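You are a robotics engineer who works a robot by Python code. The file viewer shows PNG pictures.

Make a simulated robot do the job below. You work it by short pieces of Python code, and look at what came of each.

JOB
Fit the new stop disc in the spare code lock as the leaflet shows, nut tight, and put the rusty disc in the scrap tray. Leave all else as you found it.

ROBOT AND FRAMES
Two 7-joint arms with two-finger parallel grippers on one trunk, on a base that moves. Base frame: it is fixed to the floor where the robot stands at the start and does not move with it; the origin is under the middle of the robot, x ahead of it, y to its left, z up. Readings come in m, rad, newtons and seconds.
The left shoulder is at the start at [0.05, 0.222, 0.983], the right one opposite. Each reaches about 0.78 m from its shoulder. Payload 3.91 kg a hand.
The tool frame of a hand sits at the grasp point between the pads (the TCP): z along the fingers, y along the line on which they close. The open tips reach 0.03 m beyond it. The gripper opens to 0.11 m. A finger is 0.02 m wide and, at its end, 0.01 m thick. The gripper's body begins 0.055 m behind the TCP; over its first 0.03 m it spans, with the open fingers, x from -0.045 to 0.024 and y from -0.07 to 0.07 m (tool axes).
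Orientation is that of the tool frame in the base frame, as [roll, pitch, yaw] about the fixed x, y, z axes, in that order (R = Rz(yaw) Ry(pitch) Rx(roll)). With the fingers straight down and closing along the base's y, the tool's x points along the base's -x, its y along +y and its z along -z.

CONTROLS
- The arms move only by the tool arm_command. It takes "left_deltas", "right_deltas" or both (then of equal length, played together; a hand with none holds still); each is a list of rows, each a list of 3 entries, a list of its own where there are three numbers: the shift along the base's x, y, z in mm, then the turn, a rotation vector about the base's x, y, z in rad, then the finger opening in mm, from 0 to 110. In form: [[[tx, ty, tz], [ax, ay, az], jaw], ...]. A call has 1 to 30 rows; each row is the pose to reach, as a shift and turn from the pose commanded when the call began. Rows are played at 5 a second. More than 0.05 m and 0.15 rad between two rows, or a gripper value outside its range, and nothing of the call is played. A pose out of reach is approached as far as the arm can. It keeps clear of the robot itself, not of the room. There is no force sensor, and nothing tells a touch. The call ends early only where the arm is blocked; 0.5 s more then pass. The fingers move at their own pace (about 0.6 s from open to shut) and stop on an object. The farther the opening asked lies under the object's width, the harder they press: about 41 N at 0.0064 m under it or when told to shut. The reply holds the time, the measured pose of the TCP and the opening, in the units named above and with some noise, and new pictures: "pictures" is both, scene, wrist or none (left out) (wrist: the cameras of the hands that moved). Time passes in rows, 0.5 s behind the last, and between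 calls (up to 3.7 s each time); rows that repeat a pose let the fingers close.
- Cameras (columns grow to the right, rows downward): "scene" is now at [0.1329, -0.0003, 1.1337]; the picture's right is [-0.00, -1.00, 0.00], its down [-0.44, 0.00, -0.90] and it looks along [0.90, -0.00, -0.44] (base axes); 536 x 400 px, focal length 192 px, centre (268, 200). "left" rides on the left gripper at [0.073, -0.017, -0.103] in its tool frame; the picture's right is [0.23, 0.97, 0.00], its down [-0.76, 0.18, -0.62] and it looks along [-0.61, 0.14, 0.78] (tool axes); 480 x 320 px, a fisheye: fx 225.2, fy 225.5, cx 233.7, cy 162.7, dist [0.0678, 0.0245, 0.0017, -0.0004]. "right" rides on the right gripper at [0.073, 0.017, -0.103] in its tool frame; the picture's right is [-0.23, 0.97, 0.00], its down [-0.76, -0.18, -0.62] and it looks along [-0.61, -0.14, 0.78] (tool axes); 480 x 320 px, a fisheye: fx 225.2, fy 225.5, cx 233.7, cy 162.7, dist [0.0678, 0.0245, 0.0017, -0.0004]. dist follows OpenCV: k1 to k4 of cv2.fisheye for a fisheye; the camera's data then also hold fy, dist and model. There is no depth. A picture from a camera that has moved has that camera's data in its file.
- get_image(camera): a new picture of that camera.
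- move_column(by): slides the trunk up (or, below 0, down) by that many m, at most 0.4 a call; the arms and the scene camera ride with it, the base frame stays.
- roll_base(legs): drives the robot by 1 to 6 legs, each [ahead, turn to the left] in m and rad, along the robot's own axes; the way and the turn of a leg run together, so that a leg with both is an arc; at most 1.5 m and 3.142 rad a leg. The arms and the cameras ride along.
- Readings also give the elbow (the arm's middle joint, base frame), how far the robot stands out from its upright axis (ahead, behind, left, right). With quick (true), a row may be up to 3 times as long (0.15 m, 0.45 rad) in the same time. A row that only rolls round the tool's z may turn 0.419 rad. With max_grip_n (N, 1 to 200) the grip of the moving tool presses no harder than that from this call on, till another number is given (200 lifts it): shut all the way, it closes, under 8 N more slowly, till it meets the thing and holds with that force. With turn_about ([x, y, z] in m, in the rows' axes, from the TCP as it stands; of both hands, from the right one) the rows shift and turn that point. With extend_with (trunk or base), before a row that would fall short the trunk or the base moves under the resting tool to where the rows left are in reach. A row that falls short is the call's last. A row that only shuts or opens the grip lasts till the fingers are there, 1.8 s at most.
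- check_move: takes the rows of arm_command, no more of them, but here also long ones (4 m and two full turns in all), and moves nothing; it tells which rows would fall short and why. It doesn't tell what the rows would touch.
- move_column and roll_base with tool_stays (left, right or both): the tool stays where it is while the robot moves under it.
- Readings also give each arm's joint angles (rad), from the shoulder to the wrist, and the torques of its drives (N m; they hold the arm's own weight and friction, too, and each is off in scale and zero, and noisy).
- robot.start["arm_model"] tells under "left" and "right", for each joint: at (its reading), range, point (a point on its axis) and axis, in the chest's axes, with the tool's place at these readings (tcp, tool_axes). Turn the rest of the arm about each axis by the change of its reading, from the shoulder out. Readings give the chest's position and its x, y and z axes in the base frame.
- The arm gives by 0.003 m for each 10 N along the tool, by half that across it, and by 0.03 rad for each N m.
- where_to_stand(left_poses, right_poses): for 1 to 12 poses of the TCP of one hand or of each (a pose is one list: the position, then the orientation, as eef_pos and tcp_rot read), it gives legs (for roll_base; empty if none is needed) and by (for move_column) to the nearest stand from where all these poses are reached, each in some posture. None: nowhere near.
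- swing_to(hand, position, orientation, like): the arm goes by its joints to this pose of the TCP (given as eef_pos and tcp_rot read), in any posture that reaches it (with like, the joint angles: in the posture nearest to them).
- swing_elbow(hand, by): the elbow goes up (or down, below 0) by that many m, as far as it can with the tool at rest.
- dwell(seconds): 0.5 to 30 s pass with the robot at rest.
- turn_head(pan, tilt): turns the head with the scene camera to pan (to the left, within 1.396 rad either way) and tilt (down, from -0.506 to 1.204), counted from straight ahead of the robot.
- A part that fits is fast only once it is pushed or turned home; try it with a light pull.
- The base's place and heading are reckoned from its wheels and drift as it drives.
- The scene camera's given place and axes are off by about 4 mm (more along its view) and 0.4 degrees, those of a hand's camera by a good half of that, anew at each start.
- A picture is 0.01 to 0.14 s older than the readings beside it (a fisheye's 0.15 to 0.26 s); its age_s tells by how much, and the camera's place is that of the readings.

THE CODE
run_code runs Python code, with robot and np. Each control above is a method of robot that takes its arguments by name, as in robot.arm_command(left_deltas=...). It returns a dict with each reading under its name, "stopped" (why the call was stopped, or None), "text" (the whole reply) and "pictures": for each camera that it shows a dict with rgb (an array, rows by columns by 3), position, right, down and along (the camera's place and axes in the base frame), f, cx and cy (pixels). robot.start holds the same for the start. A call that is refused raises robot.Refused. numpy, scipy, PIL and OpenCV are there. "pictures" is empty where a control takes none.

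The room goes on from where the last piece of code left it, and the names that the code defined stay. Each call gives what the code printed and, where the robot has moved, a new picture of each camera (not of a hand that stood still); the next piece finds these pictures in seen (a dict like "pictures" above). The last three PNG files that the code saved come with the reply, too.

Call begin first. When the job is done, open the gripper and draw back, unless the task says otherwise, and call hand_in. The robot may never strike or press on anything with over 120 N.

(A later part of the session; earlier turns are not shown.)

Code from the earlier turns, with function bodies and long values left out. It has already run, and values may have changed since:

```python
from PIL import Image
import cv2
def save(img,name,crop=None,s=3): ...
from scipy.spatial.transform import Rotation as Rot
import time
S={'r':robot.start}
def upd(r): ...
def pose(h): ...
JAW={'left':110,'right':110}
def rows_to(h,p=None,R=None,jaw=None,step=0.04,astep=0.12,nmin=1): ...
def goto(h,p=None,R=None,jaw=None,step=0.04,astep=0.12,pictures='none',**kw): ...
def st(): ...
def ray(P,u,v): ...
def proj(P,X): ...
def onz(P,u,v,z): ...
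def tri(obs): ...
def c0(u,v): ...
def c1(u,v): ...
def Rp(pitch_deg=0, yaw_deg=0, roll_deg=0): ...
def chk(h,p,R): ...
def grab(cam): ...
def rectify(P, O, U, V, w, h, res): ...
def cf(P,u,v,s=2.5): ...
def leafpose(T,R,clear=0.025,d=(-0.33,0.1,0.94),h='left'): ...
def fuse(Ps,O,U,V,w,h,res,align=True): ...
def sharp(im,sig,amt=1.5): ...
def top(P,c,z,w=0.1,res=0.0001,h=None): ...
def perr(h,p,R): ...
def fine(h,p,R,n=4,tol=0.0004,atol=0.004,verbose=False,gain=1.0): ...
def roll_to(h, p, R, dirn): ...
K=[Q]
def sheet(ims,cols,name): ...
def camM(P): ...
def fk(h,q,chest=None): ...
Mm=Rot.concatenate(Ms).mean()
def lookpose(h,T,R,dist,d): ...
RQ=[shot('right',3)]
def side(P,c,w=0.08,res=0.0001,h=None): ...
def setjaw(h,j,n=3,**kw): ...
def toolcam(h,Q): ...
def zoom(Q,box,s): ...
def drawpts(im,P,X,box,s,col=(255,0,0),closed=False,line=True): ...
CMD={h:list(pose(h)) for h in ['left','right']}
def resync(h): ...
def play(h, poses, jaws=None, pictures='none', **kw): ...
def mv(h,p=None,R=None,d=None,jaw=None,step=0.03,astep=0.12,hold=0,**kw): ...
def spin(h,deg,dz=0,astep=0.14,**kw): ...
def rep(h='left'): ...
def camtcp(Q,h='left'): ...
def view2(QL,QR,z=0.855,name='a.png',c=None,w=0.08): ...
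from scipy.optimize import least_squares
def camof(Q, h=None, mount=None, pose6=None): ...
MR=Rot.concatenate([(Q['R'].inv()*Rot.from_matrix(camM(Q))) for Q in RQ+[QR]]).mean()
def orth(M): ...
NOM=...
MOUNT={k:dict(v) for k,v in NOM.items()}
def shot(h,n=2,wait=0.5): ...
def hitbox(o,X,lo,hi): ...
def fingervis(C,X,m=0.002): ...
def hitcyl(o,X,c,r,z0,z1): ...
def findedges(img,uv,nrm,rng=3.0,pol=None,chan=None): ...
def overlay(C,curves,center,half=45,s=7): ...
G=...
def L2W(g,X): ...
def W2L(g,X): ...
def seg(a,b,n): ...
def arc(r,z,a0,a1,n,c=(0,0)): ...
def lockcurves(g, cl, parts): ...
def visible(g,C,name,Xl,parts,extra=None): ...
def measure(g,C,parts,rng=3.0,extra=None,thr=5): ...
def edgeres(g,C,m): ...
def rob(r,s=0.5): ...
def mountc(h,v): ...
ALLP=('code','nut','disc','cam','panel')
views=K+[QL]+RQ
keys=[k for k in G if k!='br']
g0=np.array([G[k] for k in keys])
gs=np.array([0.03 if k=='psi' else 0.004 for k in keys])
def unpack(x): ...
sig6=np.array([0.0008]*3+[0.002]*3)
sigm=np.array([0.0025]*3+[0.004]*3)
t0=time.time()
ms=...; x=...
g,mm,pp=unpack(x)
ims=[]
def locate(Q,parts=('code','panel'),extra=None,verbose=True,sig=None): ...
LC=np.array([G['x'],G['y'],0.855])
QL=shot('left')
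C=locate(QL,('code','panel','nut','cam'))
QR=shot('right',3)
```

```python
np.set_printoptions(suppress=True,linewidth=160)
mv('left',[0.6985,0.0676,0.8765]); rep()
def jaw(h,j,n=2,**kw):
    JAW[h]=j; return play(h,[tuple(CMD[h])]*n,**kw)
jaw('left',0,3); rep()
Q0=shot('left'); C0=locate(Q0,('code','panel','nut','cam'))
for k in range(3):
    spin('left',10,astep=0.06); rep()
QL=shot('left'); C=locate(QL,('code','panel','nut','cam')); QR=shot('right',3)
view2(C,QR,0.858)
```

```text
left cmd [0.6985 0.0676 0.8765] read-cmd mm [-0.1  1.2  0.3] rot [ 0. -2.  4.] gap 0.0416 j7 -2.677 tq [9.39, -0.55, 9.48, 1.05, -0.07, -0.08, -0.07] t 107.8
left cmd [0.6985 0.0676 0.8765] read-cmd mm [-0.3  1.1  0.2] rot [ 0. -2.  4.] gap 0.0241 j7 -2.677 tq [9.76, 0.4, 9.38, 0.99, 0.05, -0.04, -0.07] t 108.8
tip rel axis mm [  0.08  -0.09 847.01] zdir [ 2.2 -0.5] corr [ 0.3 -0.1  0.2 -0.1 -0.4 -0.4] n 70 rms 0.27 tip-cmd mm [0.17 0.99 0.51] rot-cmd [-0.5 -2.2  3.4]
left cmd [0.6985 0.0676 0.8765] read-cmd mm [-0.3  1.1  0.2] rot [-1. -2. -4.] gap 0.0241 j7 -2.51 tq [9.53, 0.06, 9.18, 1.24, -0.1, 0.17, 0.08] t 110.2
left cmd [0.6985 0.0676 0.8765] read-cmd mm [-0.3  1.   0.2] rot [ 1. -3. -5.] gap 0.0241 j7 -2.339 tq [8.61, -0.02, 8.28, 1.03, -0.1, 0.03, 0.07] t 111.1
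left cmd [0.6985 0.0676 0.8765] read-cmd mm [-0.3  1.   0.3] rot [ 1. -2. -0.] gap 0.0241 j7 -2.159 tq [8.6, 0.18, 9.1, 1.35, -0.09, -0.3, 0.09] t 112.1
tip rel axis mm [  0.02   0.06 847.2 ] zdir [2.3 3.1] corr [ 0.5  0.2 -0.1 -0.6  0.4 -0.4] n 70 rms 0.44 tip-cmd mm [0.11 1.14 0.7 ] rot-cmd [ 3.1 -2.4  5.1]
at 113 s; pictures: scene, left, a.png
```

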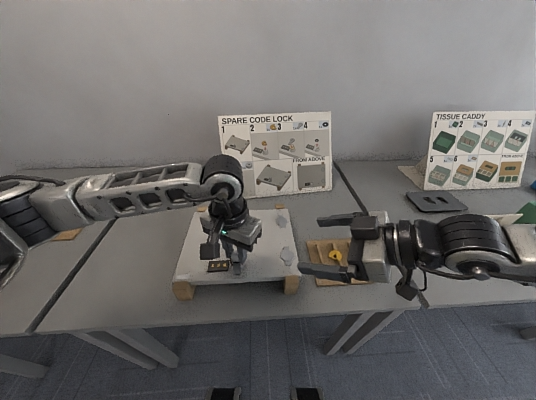

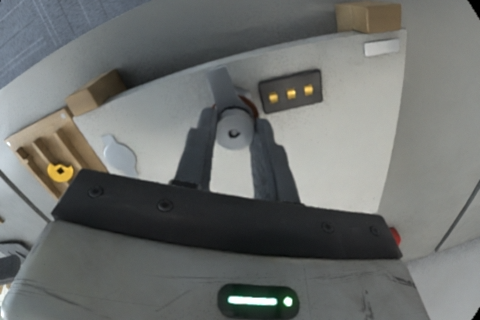

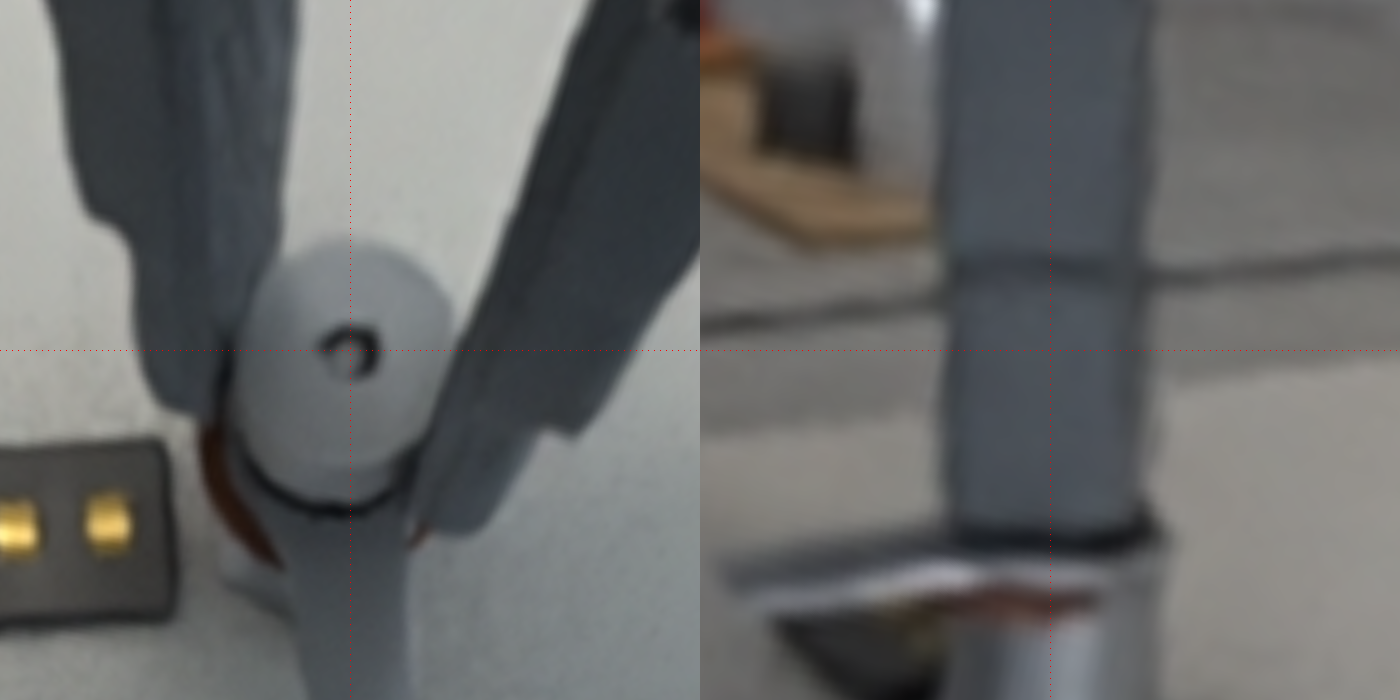

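```python
for k in range(6):
    spin('left',47,dz=0.00018); rep()
    QL=shot('left',1); C=locate(QL,('code','panel','cam'))
QR=shot('right',3)
view2(C,QR,0.859)
```

```text
left cmd [0.6985 0.0676 0.8767] read-cmd mm [-0.2  1.   0.2] rot [3. 0. 3.] gap 0.0241 j7 -1.347 tq [8.84, 0.0, 8.18, 1.67, -0.01, 0.04, 0.02] t 114.6
tip rel axis mm [ -0.1    0.33 847.49] zdir [-0.7  2.8] corr [-0.1  0.2  0.5 -2.3 -0.6 -1.6] n 42 rms 0.49 tip-cmd mm [-0.01  1.4   0.81] rot-cmd [2.8 0.7 3.9]
left cmd [0.6985 0.0676 0.8769] read-cmd mm [-0.1  1.1  0.1] rot [ 1.  2. -3.] gap 0.0241 j7 -0.541 tq [8.69, -0.17, 8.82, 1.9, -0.01, 0.04, -0.03] t 116.6
tip rel axis mm [  0.09   0.5  847.27] zdir [-4.2  1.4] corr [ 0.3  0.4 -0.2 -0.  -0.5  1.2] n 33 rms 0.33 tip-cmd mm [0.19 1.57 0.41] rot-cmd [ 1.4  4.2 -1.1]
left cmd [0.6985 0.0676 0.877 ] read-cmd mm [-0.2  1.2  0.1] rot [-2.  5.  2.] gap 0.024 j7 0.281 tq [9.13, -0.42, 9.34, 2.13, -0.08, 0.08, -0.08] t 118.6
tip rel axis mm [ -0.03   0.76 847.56] zdir [-3.5 -1.2] corr [ 0.4  0.   0.1  0.4 -0.5  0.7] n 17 rms 0.22 tip-cmd mm [0.06 1.83 0.52] rot-cmd [-1.2  3.5  2.7]
left cmd [0.6985 0.0676 0.8772] read-cmd mm [-0.2  1.2 -0. ] rot [-2.  4.  4.] gap 0.024 j7 1.103 tq [9.54, -0.17, 10.17, 1.22, -0.54, 0.01, -0.1] t 120.6
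tip rel axis mm [  0.24  -0.08 847.26] zdir [-4.5 -3.4] corr [ 0.2 -0.2  0.1 -0.6  0.6 -1.6] n 49 rms 0.33 tip-cmd mm [0.33 1.   0.04] rot-cmd [-3.4  4.5  4.3]
left cmd [0.6985 0.0676 0.8774] read-cmd mm [-0.3  1.2 -0.1] rot [-4. -0.  4.] gap 0.024 j7 1.927 tq [9.13, -0.2, 9.43, 1.92, -0.06, 0.19, -0.02] t 122.6
tip rel axis mm [  0.45  -0.04 848.08] zdir [-0.4 -3.9] corr [ 0.4  0.  -0.1  1.6  0.8  0.6] n 60 rms 0.22 tip-cmd mm [0.54 1.04 0.68] rot-cmd [-3.9  0.4  2.9]
left cmd [0.6985 0.0676 0.8776] read-cmd mm [-0.4  1.3 -0.1] rot [-3. -2.  4.] gap 0.024 j7 2.735 tq [9.08, 0.64, 8.72, 1.81, -0.22, 0.65, -0.09] t 124.6
tip rel axis mm [  0.    -0.05 848.04] zdir [ 3.8 -6.3] corr [ 0.9  0.  -0.  -0.2  0.  -0.3] n 62 rms 0.33 tip-cmd mm [0.09 1.02 0.46] rot-cmd [-6.3 -3.8  4.8]
at 126 s; pictures: scene, left, a.png
```

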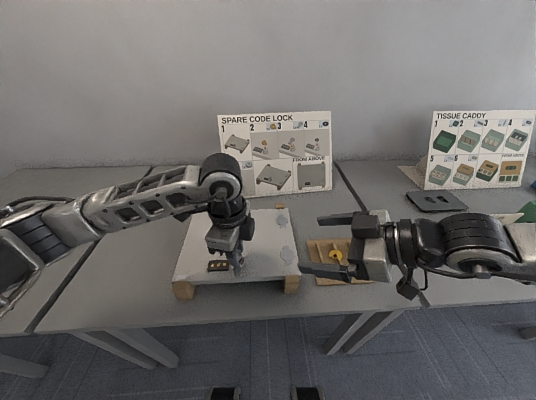

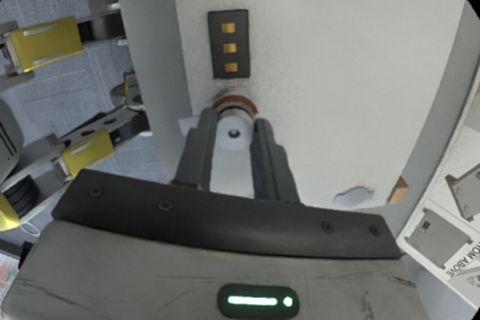

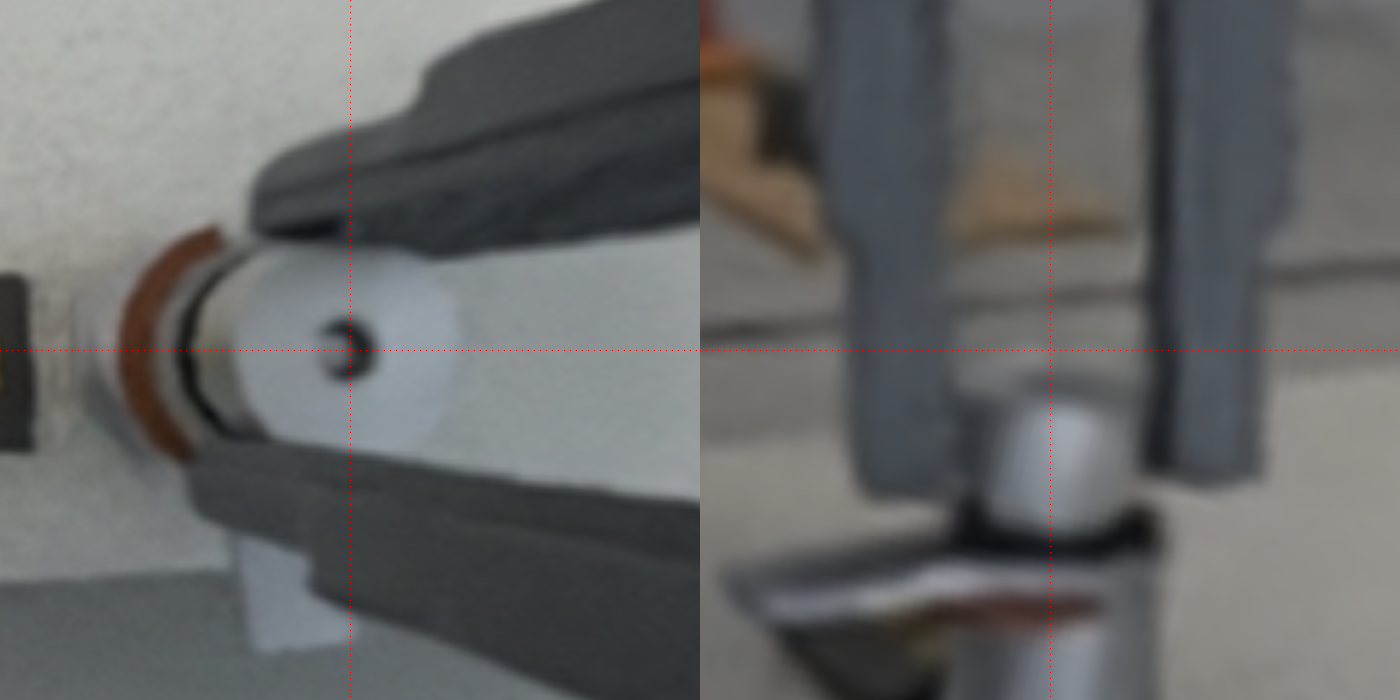

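```python
def pulltest(d=0.002,parts=('code','panel','cam')):
    Qa=shot('left',1); Ca=locate(Qa,parts,verbose=False)
    mv('left',d=[0,0,d],hold=1)
    Qb=shot('left',1); Cb=locate(Qb,parts,verbose=False)
    print('pull: dz vision %.2f read %.2f cam %.2f'%((Cb['tip'][2]-Ca['tip'][2])*1000,(Qb['tcp'][2]-Qa['tcp'][2])*1000,(Qb['pc'][2]-Qa['pc'][2])*1000),'dtq',(Qb['tq']-Qa['tq']).round(2),'tipz',Ca['tip'][2].round(4),Cb['tip'][2].round(4))
    return Qa,Qb
Qa,Qb=pulltest()
QR2=shot('right',3)
mv('left',d=[0,0,-0.002]); rep()
sheet([side(QR,[G['x'],G['y'],0.845],0.06,0.06/700),side(QR2,[G['x'],G['y'],0.845],0.06,0.06/700)],2,'a.png')
```

```text
pull: dz vision 0.06 read 0.00 cam -0.02 dtq [ 1.26 -0.39  1.58  0.08  0.21  0.18 -0.01] tipz 0.8477 0.8478
left cmd [0.6985 0.0676 0.8776] read-cmd mm [-0.5  1.3 -0.1] rot [-8. -8.  5.] gap 0.024 j7 2.737 tq [9.32, 0.78, 8.25, 1.42, -0.2, 0.47, -0.14] t 127.9
at 128 s; pictures: scene, a.png
```

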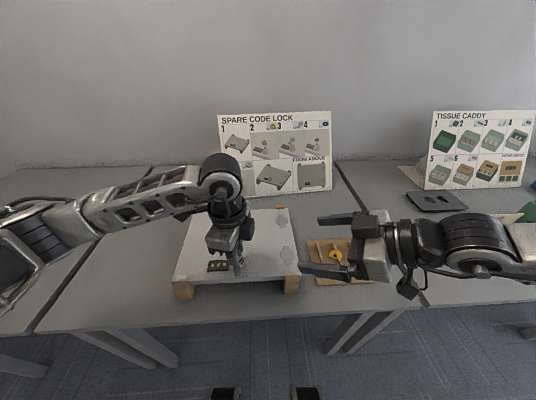

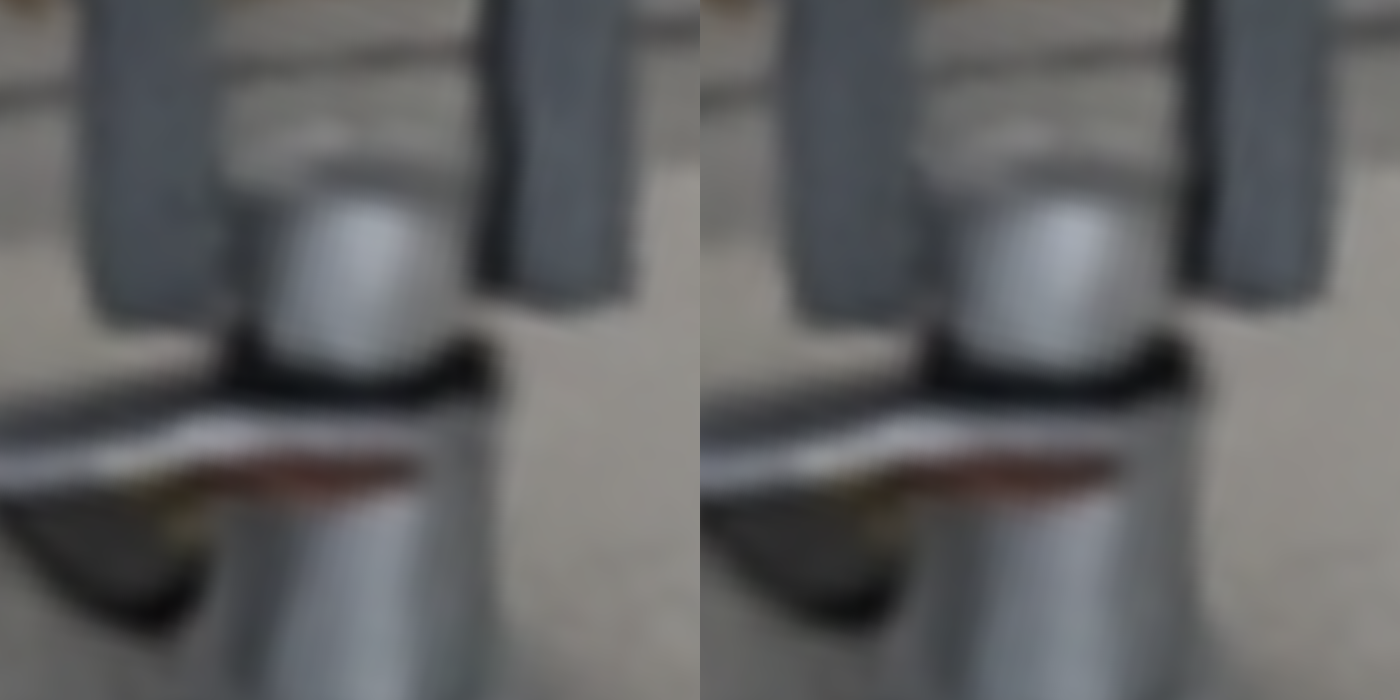

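```python
TURN=312
def stroke():
    global TURN
    jaw('left',36,2)
    spin('left',-312,astep=0.4)
    Q=shot('left',1); C=locate(Q,('code','panel','cam'))
    e=C['tip'][:2]-[G['x'],G['y']]
    if np.linalg.norm(e)>0.0006: mv('left',d=[-e[0],-e[1],0])
    jaw('left',0,3); rep()
    for k in range(3):
        spin('left',104,dz=0.0003); rep()
    TURN+=312
    Qa,Qb=pulltest()
    dz=Qb['tcp'][2]-Qa['tcp'][2]
    if dz<0.001: mv('left',d=[0,0,-0.002])
    print('turned',TURN)
    return dz
for i in range(2):
    dz=stroke()
    if dz>0.001: break
QL=shot('left'); C=locate(QL,('code','panel','cam')); QR=shot('right',3)
view2(C,QR,0.861)
```

```text
tip rel axis mm [  0.42   0.72 847.39] zdir [ 1.3 -4.3] corr [-0.   0.3 -0.   0.1 -0.5 -0.3] n 50 rms 0.25 tip-cmd mm [ 0.51  1.79 -0.19] rot-cmd [-4.3 -1.3  2.9]
left cmd [0.6981 0.0669 0.8776] read-cmd mm [ 0.5  1.  -0.1] rot [-6. -1.  4.] gap 0.0238 j7 -2.667 tq [9.59, 0.19, 9.46, 0.99, -0.07, -0.06, -0.09] t 134.2
left cmd [0.6981 0.0669 0.8779] read-cmd mm [ 0.4  1.5 -0.1] rot [ 3. -6.  5.] gap 0.0238 j7 -0.855 tq [9.1, -0.91, 10.02, 1.57, 0.02, -0.5, -0.06] t 137.2
left cmd [0.6981 0.0669 0.8782] read-cmd mm [0.8 1.5 0. ] rot [3. 4. 3.] gap 0.0238 j7 0.944 tq [9.17, -0.64, 9.88, 2.32, 0.06, -0.54, -0.04] t 140.1
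left cmd [0.6981 0.0669 0.8785] read-cmd mm [1.  1.1 0. ] rot [-6.  1. -2.] gap 0.0238 j7 2.73 tq [9.14, -0.47, 9.44, 2.52, -0.01, 0.0, -0.08] t 143.0
pull: dz vision 0.05 read 0.00 cam 0.00 dtq [ 1.01 -0.17  2.46  0.27 -0.13 -0.04  0.  ] tipz 0.8485 0.8486
turned 624
tip rel axis mm [  0.06  -0.77 848.25] zdir [ 4.6 -1.9] corr [ 0.1  0.2 -0.2 -0.2  0.2  0.6] n 52 rms 0.19 tip-cmd mm [ 0.57  1.02 -0.23] rot-cmd [-1.9 -4.5  4.7]
left cmd [0.698  0.0677 0.8785] read-cmd mm [ 0.4  2.2 -0.6] rot [-2. -4.  4.] gap 0.024 j7 -2.663 tq [9.74, -0.03, 9.26, 1.13, -0.1, 0.03, -0.15] t 151.2
left cmd [0.698  0.0677 0.8788] read-cmd mm [ 0.4  0.8 -0.4] rot [ 4. -1.  4.] gap 0.024 j7 -0.857 tq [8.91, 0.35, 8.99, 1.28, -0.01, 0.68, -0.04] t 154.2
left cmd [0.698  0.0677 0.8791] read-cmd mm [ 0.8  0.9 -0.4] rot [5. 2. 5.] gap 0.024 j7 0.949 tq [9.06, 0.11, 9.35, 2.78, 0.23, 0.17, 0.0] t 157.1
left cmd [0.698  0.0677 0.8794] read-cmd mm [0.8 1.8 0.1] rot [-4.  2.  5.] gap 0.024 j7 2.737 tq [8.93, -0.46, 9.51, 2.41, -0.1, 0.03, -0.05] t 160.0
pull: dz vision 0.11 read 0.00 cam 0.00 dtq [0.77 0.02 1.36 1.15 0.38 0.2  0.08] tipz 0.8492 0.8493
turned 936
tip rel axis mm [  0.01   0.19 849.28] zdir [-2.6 -3.6] corr [-0.3 -0.1  0.6 -0.1  0.1  0.5] n 62 rms 0.28 tip-cmd mm [ 0.59  1.21 -0.1 ] rot-cmd [-3.6  2.6  1.9]
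at 163 s; pictures: scene, a.png
```

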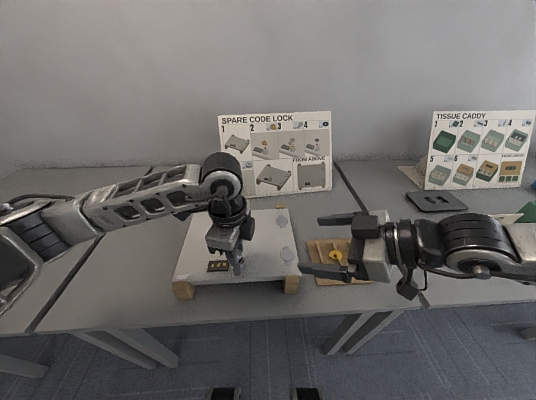

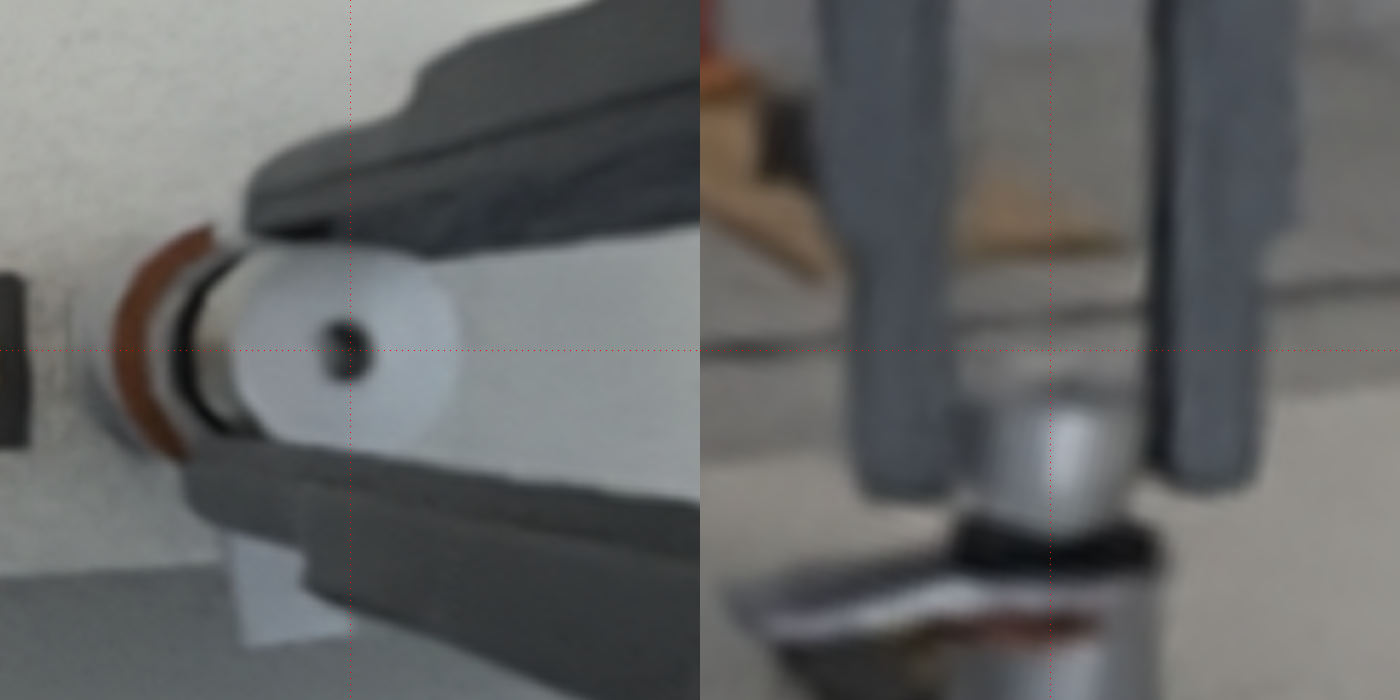

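```python
def stroke():
    global TURN
    jaw('left',36,2)
    spin('left',-312,astep=0.4)
    mv('left',[0.6983,0.0675,CMD['left'][0][2]])
    jaw('left',0,3); rep()
    for k in range(2):
        spin('left',156,dz=0.00044); rep()
    TURN+=312
    Qa,Qb=pulltest()
    dz=Qb['tcp'][2]-Qa['tcp'][2]
    if dz<0.001: mv('left',d=[0,0,-0.002])
    print('turned',TURN)
    return dz
for i in range(3):
    dz=stroke()
    if dz>0.001: break
QL=shot('left'); C=locate(QL,('code','panel','cam')); QR=shot('right',3)
view2(C,QR,C['tip'][2]+0.0113)
```

```text
left cmd [0.6983 0.0675 0.8794] read-cmd mm [-0.2  3.   0.1] rot [ 0. -4.  1.] gap 0.0239 j7 -2.665 tq [9.56, -0.3, 9.06, 1.01, -0.06, 0.09, -0.02] t 168.7
left cmd [0.6983 0.0675 0.8798] read-cmd mm [-0.1  2.6  0.1] rot [ 1. -3.  5.] gap 0.0239 j7 0.051 tq [9.38, -0.12, 9.6, 1.59, -0.17, 0.13, -0.07] t 173.1
left cmd [0.6983 0.0675 0.8803] read-cmd mm [0.1 3.  0. ] rot [-2.  4.  5.] gap 0.0239 j7 2.742 tq [9.12, -0.36, 9.32, 1.77, -0.07, 0.11, -0.04] t 177.4
pull: dz vision -0.02 read 0.00 cam 0.01 dtq [ 0.82  0.    1.54  0.29 -0.05  0.15  0.09] tipz 0.8504 0.8504
turned 1248
left cmd [0.6983 0.0675 0.8803] read-cmd mm [0.3 0.3 0.2] rot [-3. -5.  2.] gap 0.0238 j7 -2.662 tq [9.83, 0.21, 9.59, 1.26, -0.06, 0.04, -0.12] t 184.9
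left cmd [0.6983 0.0675 0.8807] read-cmd mm [0.5 0.1 0.3] rot [4. 4. 8.] gap 0.0238 j7 0.049 tq [9.15, 0.45, 8.85, 1.61, -0.09, 0.64, -0.02] t 189.3
left cmd [0.6983 0.0675 0.8811] read-cmd mm [ 1.   0.1 -0.2] rot [ 0. -3.  5.] gap 0.0238 j7 2.747 tq [9.24, -1.13, 9.45, 2.03, -0.01, -0.48, -0.05] t 193.6
pull: dz vision 1.94 read 1.30 cam 2.22 dtq [ 0.35  0.93 -0.21 -0.5  -0.11  0.68 -0.01] tipz 0.851 0.8529
turned 1560
tip rel axis mm [ -0.02  -0.28 852.87] zdir [ 2.2 -3. ] corr [-0.  -0.1  0.5 -0.3 -0.   0.1] n 62 rms 0.24 tip-cmd mm [ 0.27  0.9  -0.27] rot-cmd [-3.  -2.2  1.2]
at 196 s; pictures: scene, left, a.png
```

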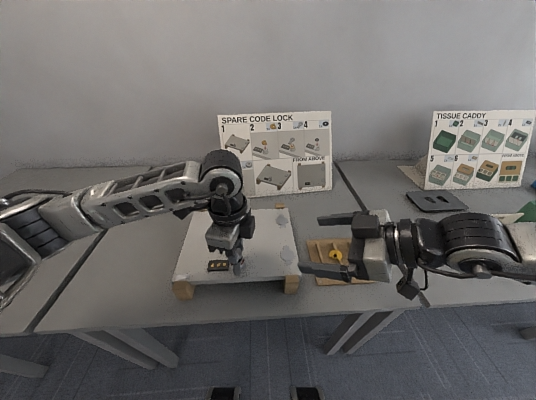

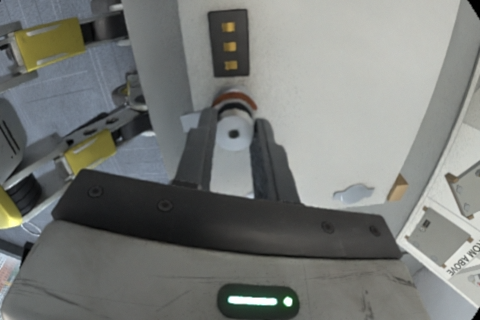

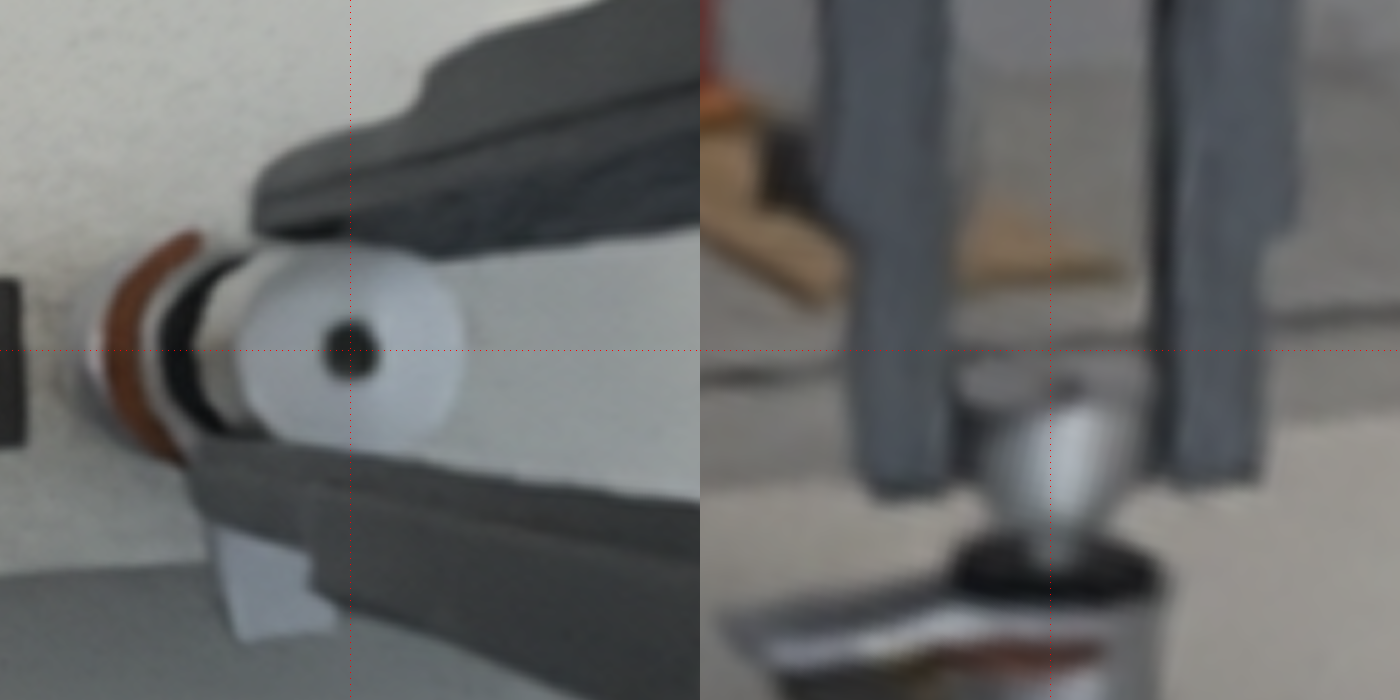

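```python
REF={'nut_free':QL}
mv('left',d=[0,0,0.006],step=0.002); rep()
Q1=shot('right',3); Q1l=shot('left'); locate(Q1l,('code','panel','cam'))
mv('left',d=[0,0,0.014],step=0.003); rep()
QL=shot('left'); C=locate(QL,('code','panel','cam')); QR=shot('right',3)
REF['nut_up']=QL
sheet([side(Q1,[G['x'],G['y'],0.855],0.07,0.0001),side(QR,[G['x'],G['y'],0.855],0.07,0.0001)],2,'a.png')
Image.fromarray(top(C,LC,0.845,0.08,0.0001)).save('b.png')
```

```text
left cmd [0.6983 0.0675 0.8891] read-cmd mm [-0.2  0.7 -0.3] rot [-3. -3.  1.] gap 0.0238 j7 2.747 tq [9.98, -0.73, 9.33, 2.17, 0.01, 0.08, -0.09] t 196.9
tip rel axis mm [ -0.05  -0.25 858.17] zdir [ 2.4 -2.4] corr [ 0.1  0.2  0.  -0.  -0.3  0.2] n 63 rms 0.27 tip-cmd mm [ 0.24  0.93 -0.97] rot-cmd [-2.4 -2.4  0.8]
left cmd [0.6983 0.0675 0.9031] read-cmd mm [1.3 1.1 0.9] rot [-3. -3.  1.] gap 0.0238 j7 2.758 tq [9.83, 0.5, 9.19, 1.87, 0.03, 0.1, -0.03] t 199.1
tip rel axis mm [  0.14   0.23 873.01] zdir [ 2.4 -3.1] corr [-0.3 -0.4 -0.2 -0.6 -0.3 -0.5] n 70 rms 0.4 tip-cmd mm [ 0.43  1.41 -0.13] rot-cmd [-3.1 -2.4 -0.5]
at 200 s; pictures: scene, left, a.png, b.png
```

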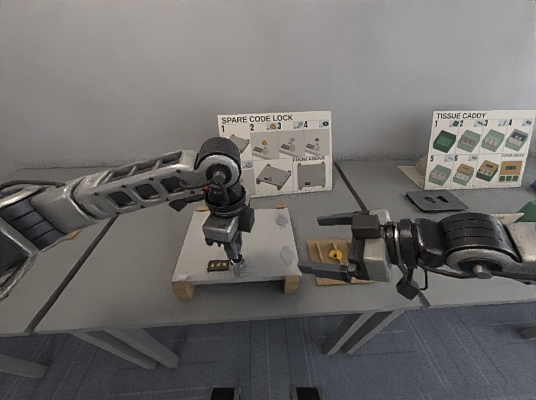

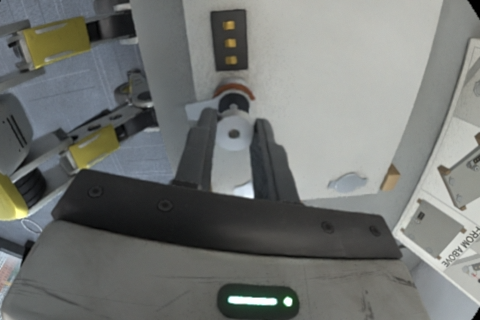

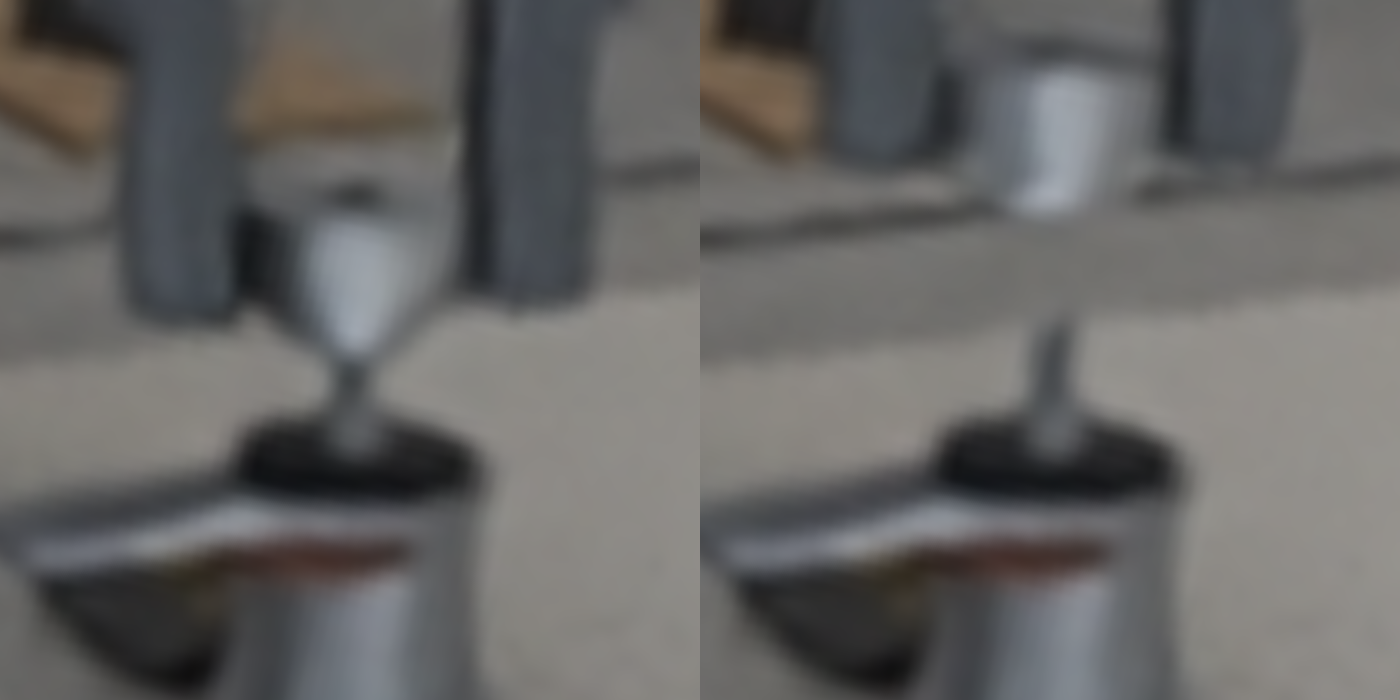

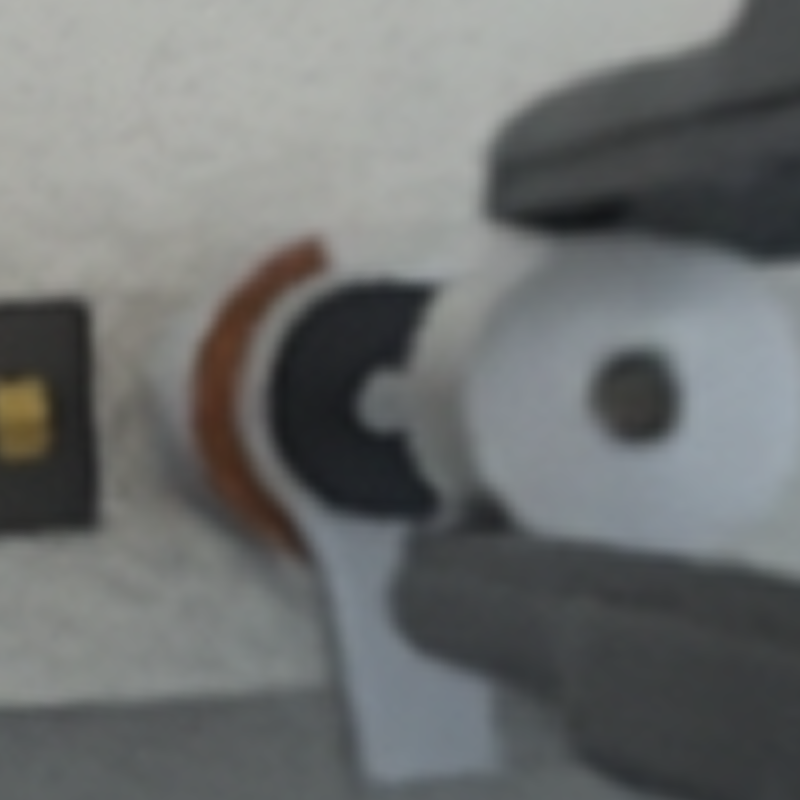

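```python
def probe(h='left',dz=0.001,n=8,d=None,thr=0.45,verbose=True):
    # lower in steps until the hand no longer follows; returns number of steps
    d=np.array([0,0,-1.]) if d is None else np.array(d)/np.linalg.norm(d)
    r=upd(robot.dwell(seconds=0.5)); z0=np.array(r[h+'_eef_pos'])@d; tq0=np.array(r[h+'_joint torques'])
    for i in range(n):
        mv(h,d=d*dz,hold=1); r=S['r']; z=np.array(r[h+'_eef_pos'])@d
        if verbose: print('cmd z %.4f moved %.2f mm'%(CMD[h][0][2],(z-z0)*1000),'dtq',(np.array(r[h+'_joint torques'])-tq0).round(2)[:6])
        if abs(z-z0)<dz*thr*0.3: return i+1
        z0=z
    return None
mv('left',d=[0,0,0.012])
NUTP=np.array([0.785,0.035])
mv('left',[NUTP[0],NUTP[1],0.915]); 
mv('left',[NUTP[0],NUTP[1],0.851],step=0.015); rep()
k=probe(n=9); print(k)
QL=shot('left'); QR=shot('right',3)
view2(camof(QL),QR,0.82,c=NUTP)
```

```text
left cmd [0.785 0.035 0.851] read-cmd mm [-0.2  2.7 -1.7] rot [-3. -3.  1.] gap 0.0238 j7 2.498 tq [10.95, -0.3, 8.95, 2.31, -0.07, -0.15, -0.11] t 203.4
cmd z 0.8500 moved -0.10 mm dtq [-0.51  0.11  0.03 -0.3  -0.07 -0.01]
1
at 205 s; pictures: scene, left, a.png
```

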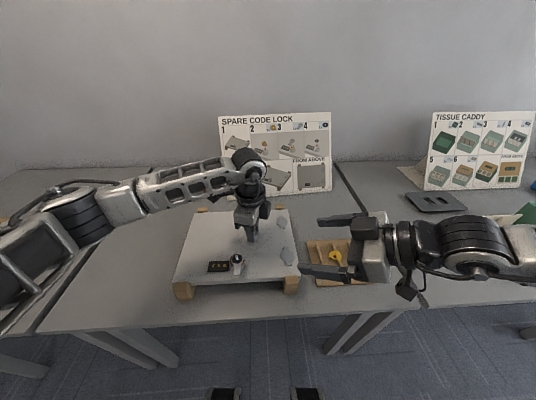

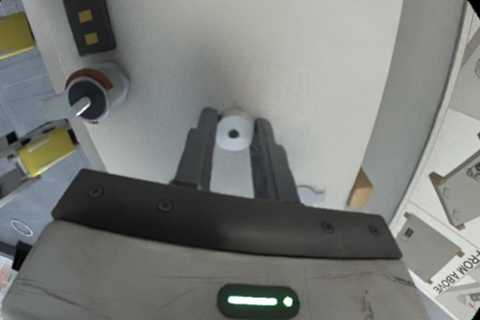

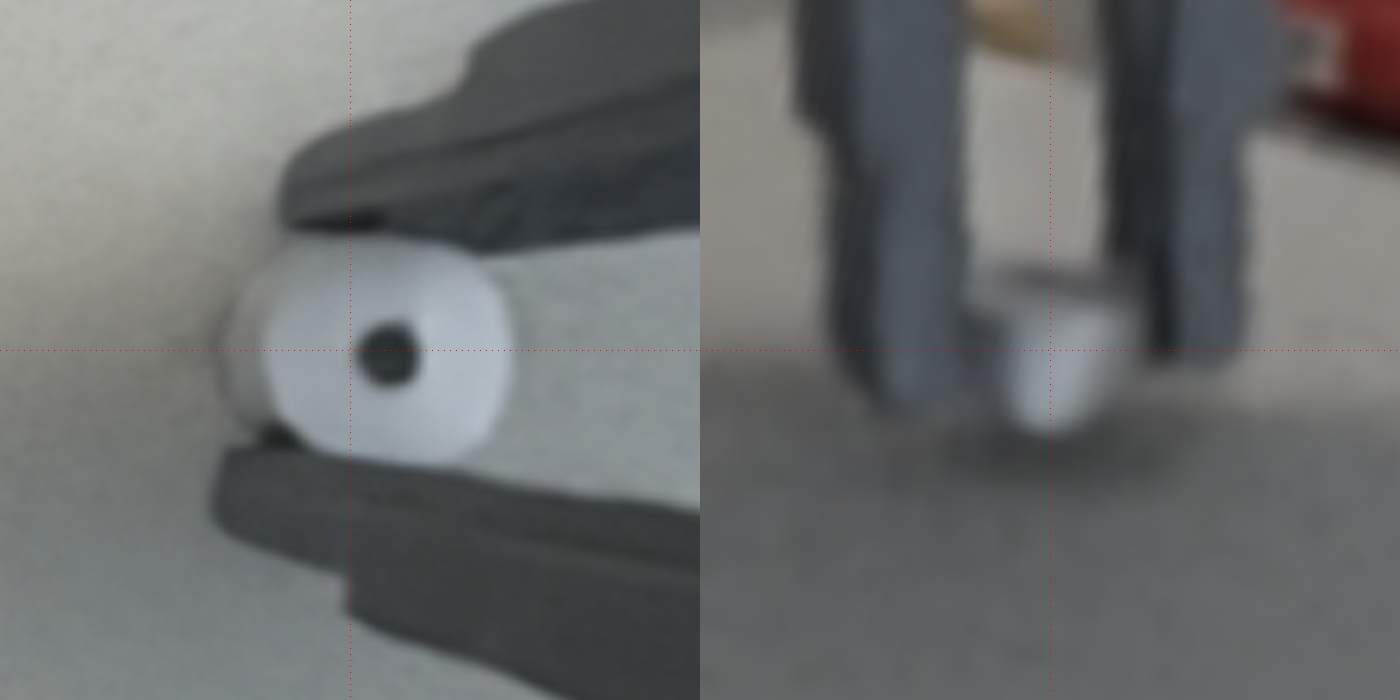

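```python
def Jv(h,q):
    J=np.zeros((3,7)); p0=fk(h,q)[0]
    for i in range(7):
        dq=np.array(q,float); dq[i]+=1e-5; J[:,i]=(fk(h,dq)[0]-p0)/1e-5
    return J
def state(h='left',n=2):
    tq=[];p=[]
    for i in range(n):
        r=upd(robot.dwell(seconds=0.5)); tq.append(r[h+'_joint torques']); p.append(r[h+'_eef_pos'])
    q=np.array(r[h+'_joint angles'])
    return dict(p=np.mean(p,0),tq=np.mean(tq,0),q=q,fk=fk(h,q)[0])
def force(s,s0,h='left'):
    J=Jv(h,s['q']); return -np.linalg.lstsq(J.T[:6],(s['tq']-s0['tq'])[:6],rcond=None)[0]
def steps(n,d=(0,0,-0.001),h='left',fmax=6,vis=None):
    s0=state(h); out=[]
    for i in range(n):
        mv(h,d=d); s=state(h); F=force(s,s0,h); t=''
        if vis is not None:
            Q=shot(h,1); C=locate(Q,vis,verbose=False); t='vis %s'%((C['tip']-[G['x'],G['y'],0])*1000).round(2)
        print('cmd z %.4f read %s fk %s F %s'%(CMD[h][0][2],((s['p']-s0['p'])*1000).round(1),((s['fk']-s0['fk'])*1000).round(1),F.round(1)),t)
        out.append(F)
        if -F@np.array(d)/np.linalg.norm(d)>fmax: break
    return out
o=steps(7,fmax=5,vis=('code','panel'))
```

```text
cmd z 0.8490 read [ 0.2 -1.5 -0.6] fk [-0.4  0.  -1.1] F [-0.   0.   0.3] vis [ 86.41 -32.12 819.09]
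cmd z 0.8480 read [-0.3 -0.2 -1. ] fk [ 0.3  0.2 -1.7] F [-0.6  0.3  0.6] vis [ 86.5  -32.21 818.08]
cmd z 0.8470 read [ 2.2 -0.9 -3. ] fk [ 1.   0.6 -3.4] F [-0.4 -0.8  0.3] vis [ 87.32 -31.62 816.48]
cmd z 0.8460 read [ 1.  -1.  -3.8] fk [ 1.3 -0.  -4.1] F [0.4 0.1 1.1] vis [ 87.31 -33.14 815.82]
cmd z 0.8450 read [ 1.  -1.  -3.8] fk [ 1.2 -0.1 -4.1] F [-0.1  0.3  3.1] vis [ 87.29 -33.36 815.83]
cmd z 0.8440 read [ 1.  -0.9 -3.8] fk [ 0.7 -0.7 -4.2] F [ 0.1 -1.   4.8] vis [ 87.34 -32.71 815.84]
cmd z 0.8430 read [ 1.  -0.8 -3.8] fk [ 0.6 -0.7 -4.2] F [-0.3 -0.6  6.2] vis [ 87.38 -33.06 815.77]
at 220 s; pictures: scene, left
```

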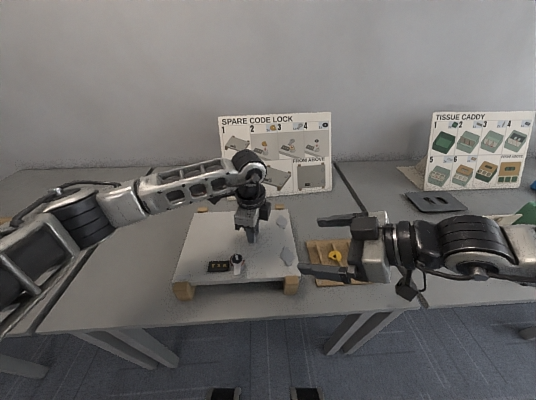

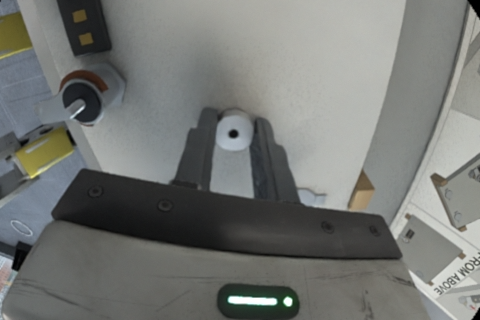

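```python
mv('left',[NUTP[0],NUTP[1],0.8458])
NUTPOSE=[CMD['left'][0].copy(),CMD['left'][1]]
REF['nut_down']=shot('left')
jaw('left',30,2); jaw('left',40,2)
REF['nut_rel']=shot('left')
mv('left',d=[0,0,0.03],step=0.01); Qn=shot('left')
mv('left',d=[0,0,0.035])
mv('left',[0.6983,0.0675,0.905]); rep()
QL=shot('left',3); C=locate(QL,('code','panel','cam')); QR=shot('right',3)
WQ=[QL]
view2(C,QR,0.843,w=0.06)
Image.fromarray(top(camof(Qn),NUTP,0.827,0.06,0.0001)).save('b.png')
```

```text
left cmd [0.6983 0.0675 0.905 ] read-cmd mm [0.  2.  1.5] rot [-3. -5.  2.] gap 0.0399 j7 2.772 tq [9.33, -0.51, 8.99, 1.19, 0.08, 0.08, -0.1] t 226.4
tip rel axis mm [ -1.27   1.26 875.49] zdir [ 2.2 -1.6] corr [-0.3  0.9 -0.2  0.3 -0.2  1.1] n 65 rms 0.28 tip-cmd mm [-0.98  2.43  0.49] rot-cmd [-1.6 -2.2  2.3]
at 227 s; pictures: scene, left, a.png, b.png
```

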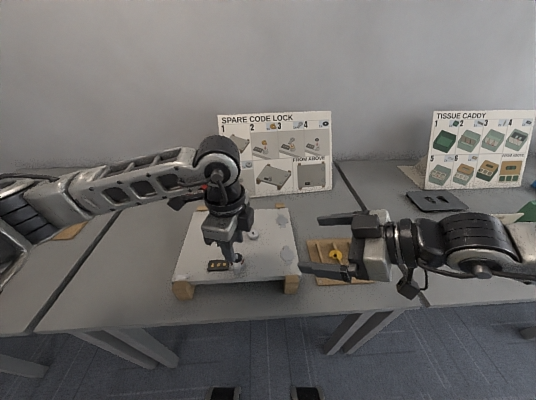

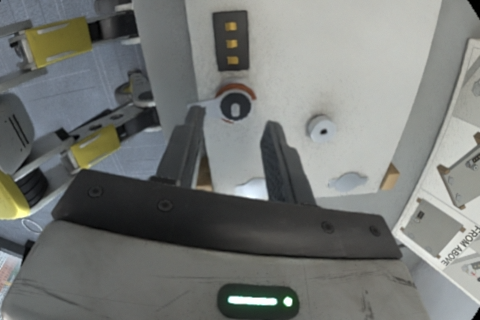

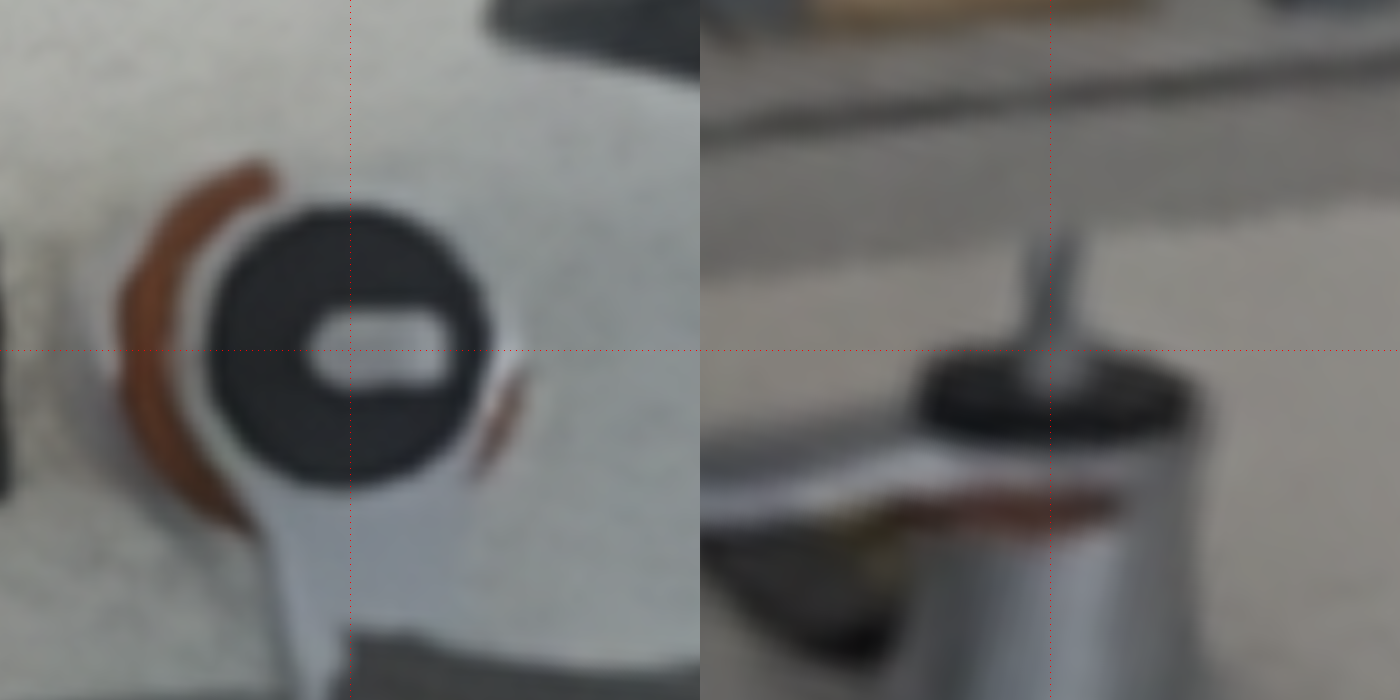

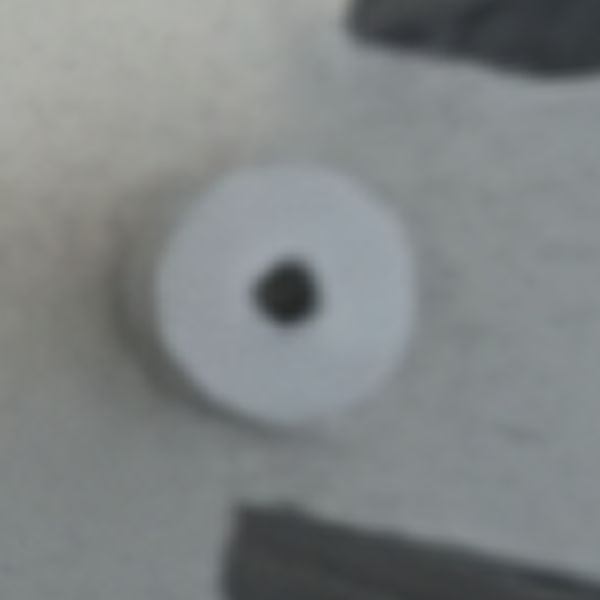

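```python
def servo(tip,parts=('code','panel'),n=5,tol=0.00035,off=(0,0,0.03),axes=(1,1,1),extra=None,gain=0.85,verbose=True):
    # bring the tool point 'off' to 'tip' in the lock's world frame
    for i in range(n):
        Q=shot('left',2); C=locate(Q,parts,extra=extra,verbose=False)
        e=(np.array(tip)-(C['tp']+C['tR']@np.array(off)))*np.array(axes)
        if verbose: print(' servo err',(e*1000).round(2),'zdir',(C['tR'][:2,2]*1000).round(1),'n',int((C['m']['w']>0).sum()))
        if np.linalg.norm(e)>0.006: raise RuntimeError('servo error too large')
        if np.linalg.norm(e[:2])<tol and abs(e[2])<2*tol: break
        if i<n-1: mv('left',d=e*gain)
    return Q,C
AX=np.array([G['x'],G['y']])
jaw('left',31,2)
mv('left',[0.6988,0.0668,0.8775],step=0.01)
Q,C=servo([AX[0]+0.0002,AX[1],0.847],('code','panel','cam'),axes=(1,1,0))
o=steps(10,d=(0,0,-0.0008),fmax=2.2,vis=('code','panel'))
QL=shot('left',3); C=locate(QL,('code','panel')); QR=shot('right',3)
view2(C,QR,0.843,w=0.06)
```

```text
servo err [-0.17  0.94  0.  ] zdir [ 2.  -1.7] n 60
 servo err [-0.18  0.06 -0.  ] zdir [ 2.5 -2.3] n 60
cmd z 0.8767 read [ 0.6  0.4 -1.7] fk [ 0.6  0.3 -1. ] F [ 0.5  0.6 -1. ] vis [  0.32  -0.17 846.25]
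cmd z 0.8759 read [ 0.5  0.7 -2.5] fk [ 0.2  0.2 -2.3] F [ 0.4  0.4 -0.5] vis [  0.36  -0.12 845.09]
cmd z 0.8751 read [ 0.5  0.7 -2.5] fk [ 0.2  0.2 -2.3] F [ 0.4  0.2 -0.2] vis [  0.33  -0.12 845.14]
cmd z 0.8743 read [ 1.5 -0.3 -3.3] fk [-0.1  0.1 -3.5] F [ 1.   0.5 -0.3] vis [  0.31  -0.11 844.11]
cmd z 0.8735 read [ 0.3  1.  -4.4] fk [-0.1 -0.2 -4.1] F [ 0.5  0.1 -0.4] vis [  0.33  -0.08 843.25]
cmd z 0.8727 read [ 0.8  0.5 -4.6] fk [ 0.1 -0.2 -4.7] F [ 0.7  0.2 -0.5] vis [  0.32  -0.05 842.42]
cmd z 0.8719 read [ 2.1  1.2 -5.6] fk [ 0.  -0.2 -6. ] F [ 0.8  0.1 -0.4] vis [  0.28  -0.1  841.51]
cmd z 0.8711 read [ 1.   0.9 -6.7] fk [-0.3  0.5 -6.8] F [0.4 0.4 2. ] vis [  0.17   0.71 841.17]
cmd z 0.8703 read [ 0.9  0.4 -6.8] fk [-0.5  0.5 -6.6] F [-0.7  2.4  3. ] vis [  0.06   0.3  840.93]
tip rel axis mm [  0.08   0.27 840.95] zdir [0.1 0.6] corr [ 0.1  0.2  0.  -0.2 -0.8  0.6] n 61 rms 0.25 tip-cmd mm [0.01 1.35 0.65] rot-cmd [ 0.6 -0.1  0.9]
at 250 s; pictures: scene, left, a.png
```

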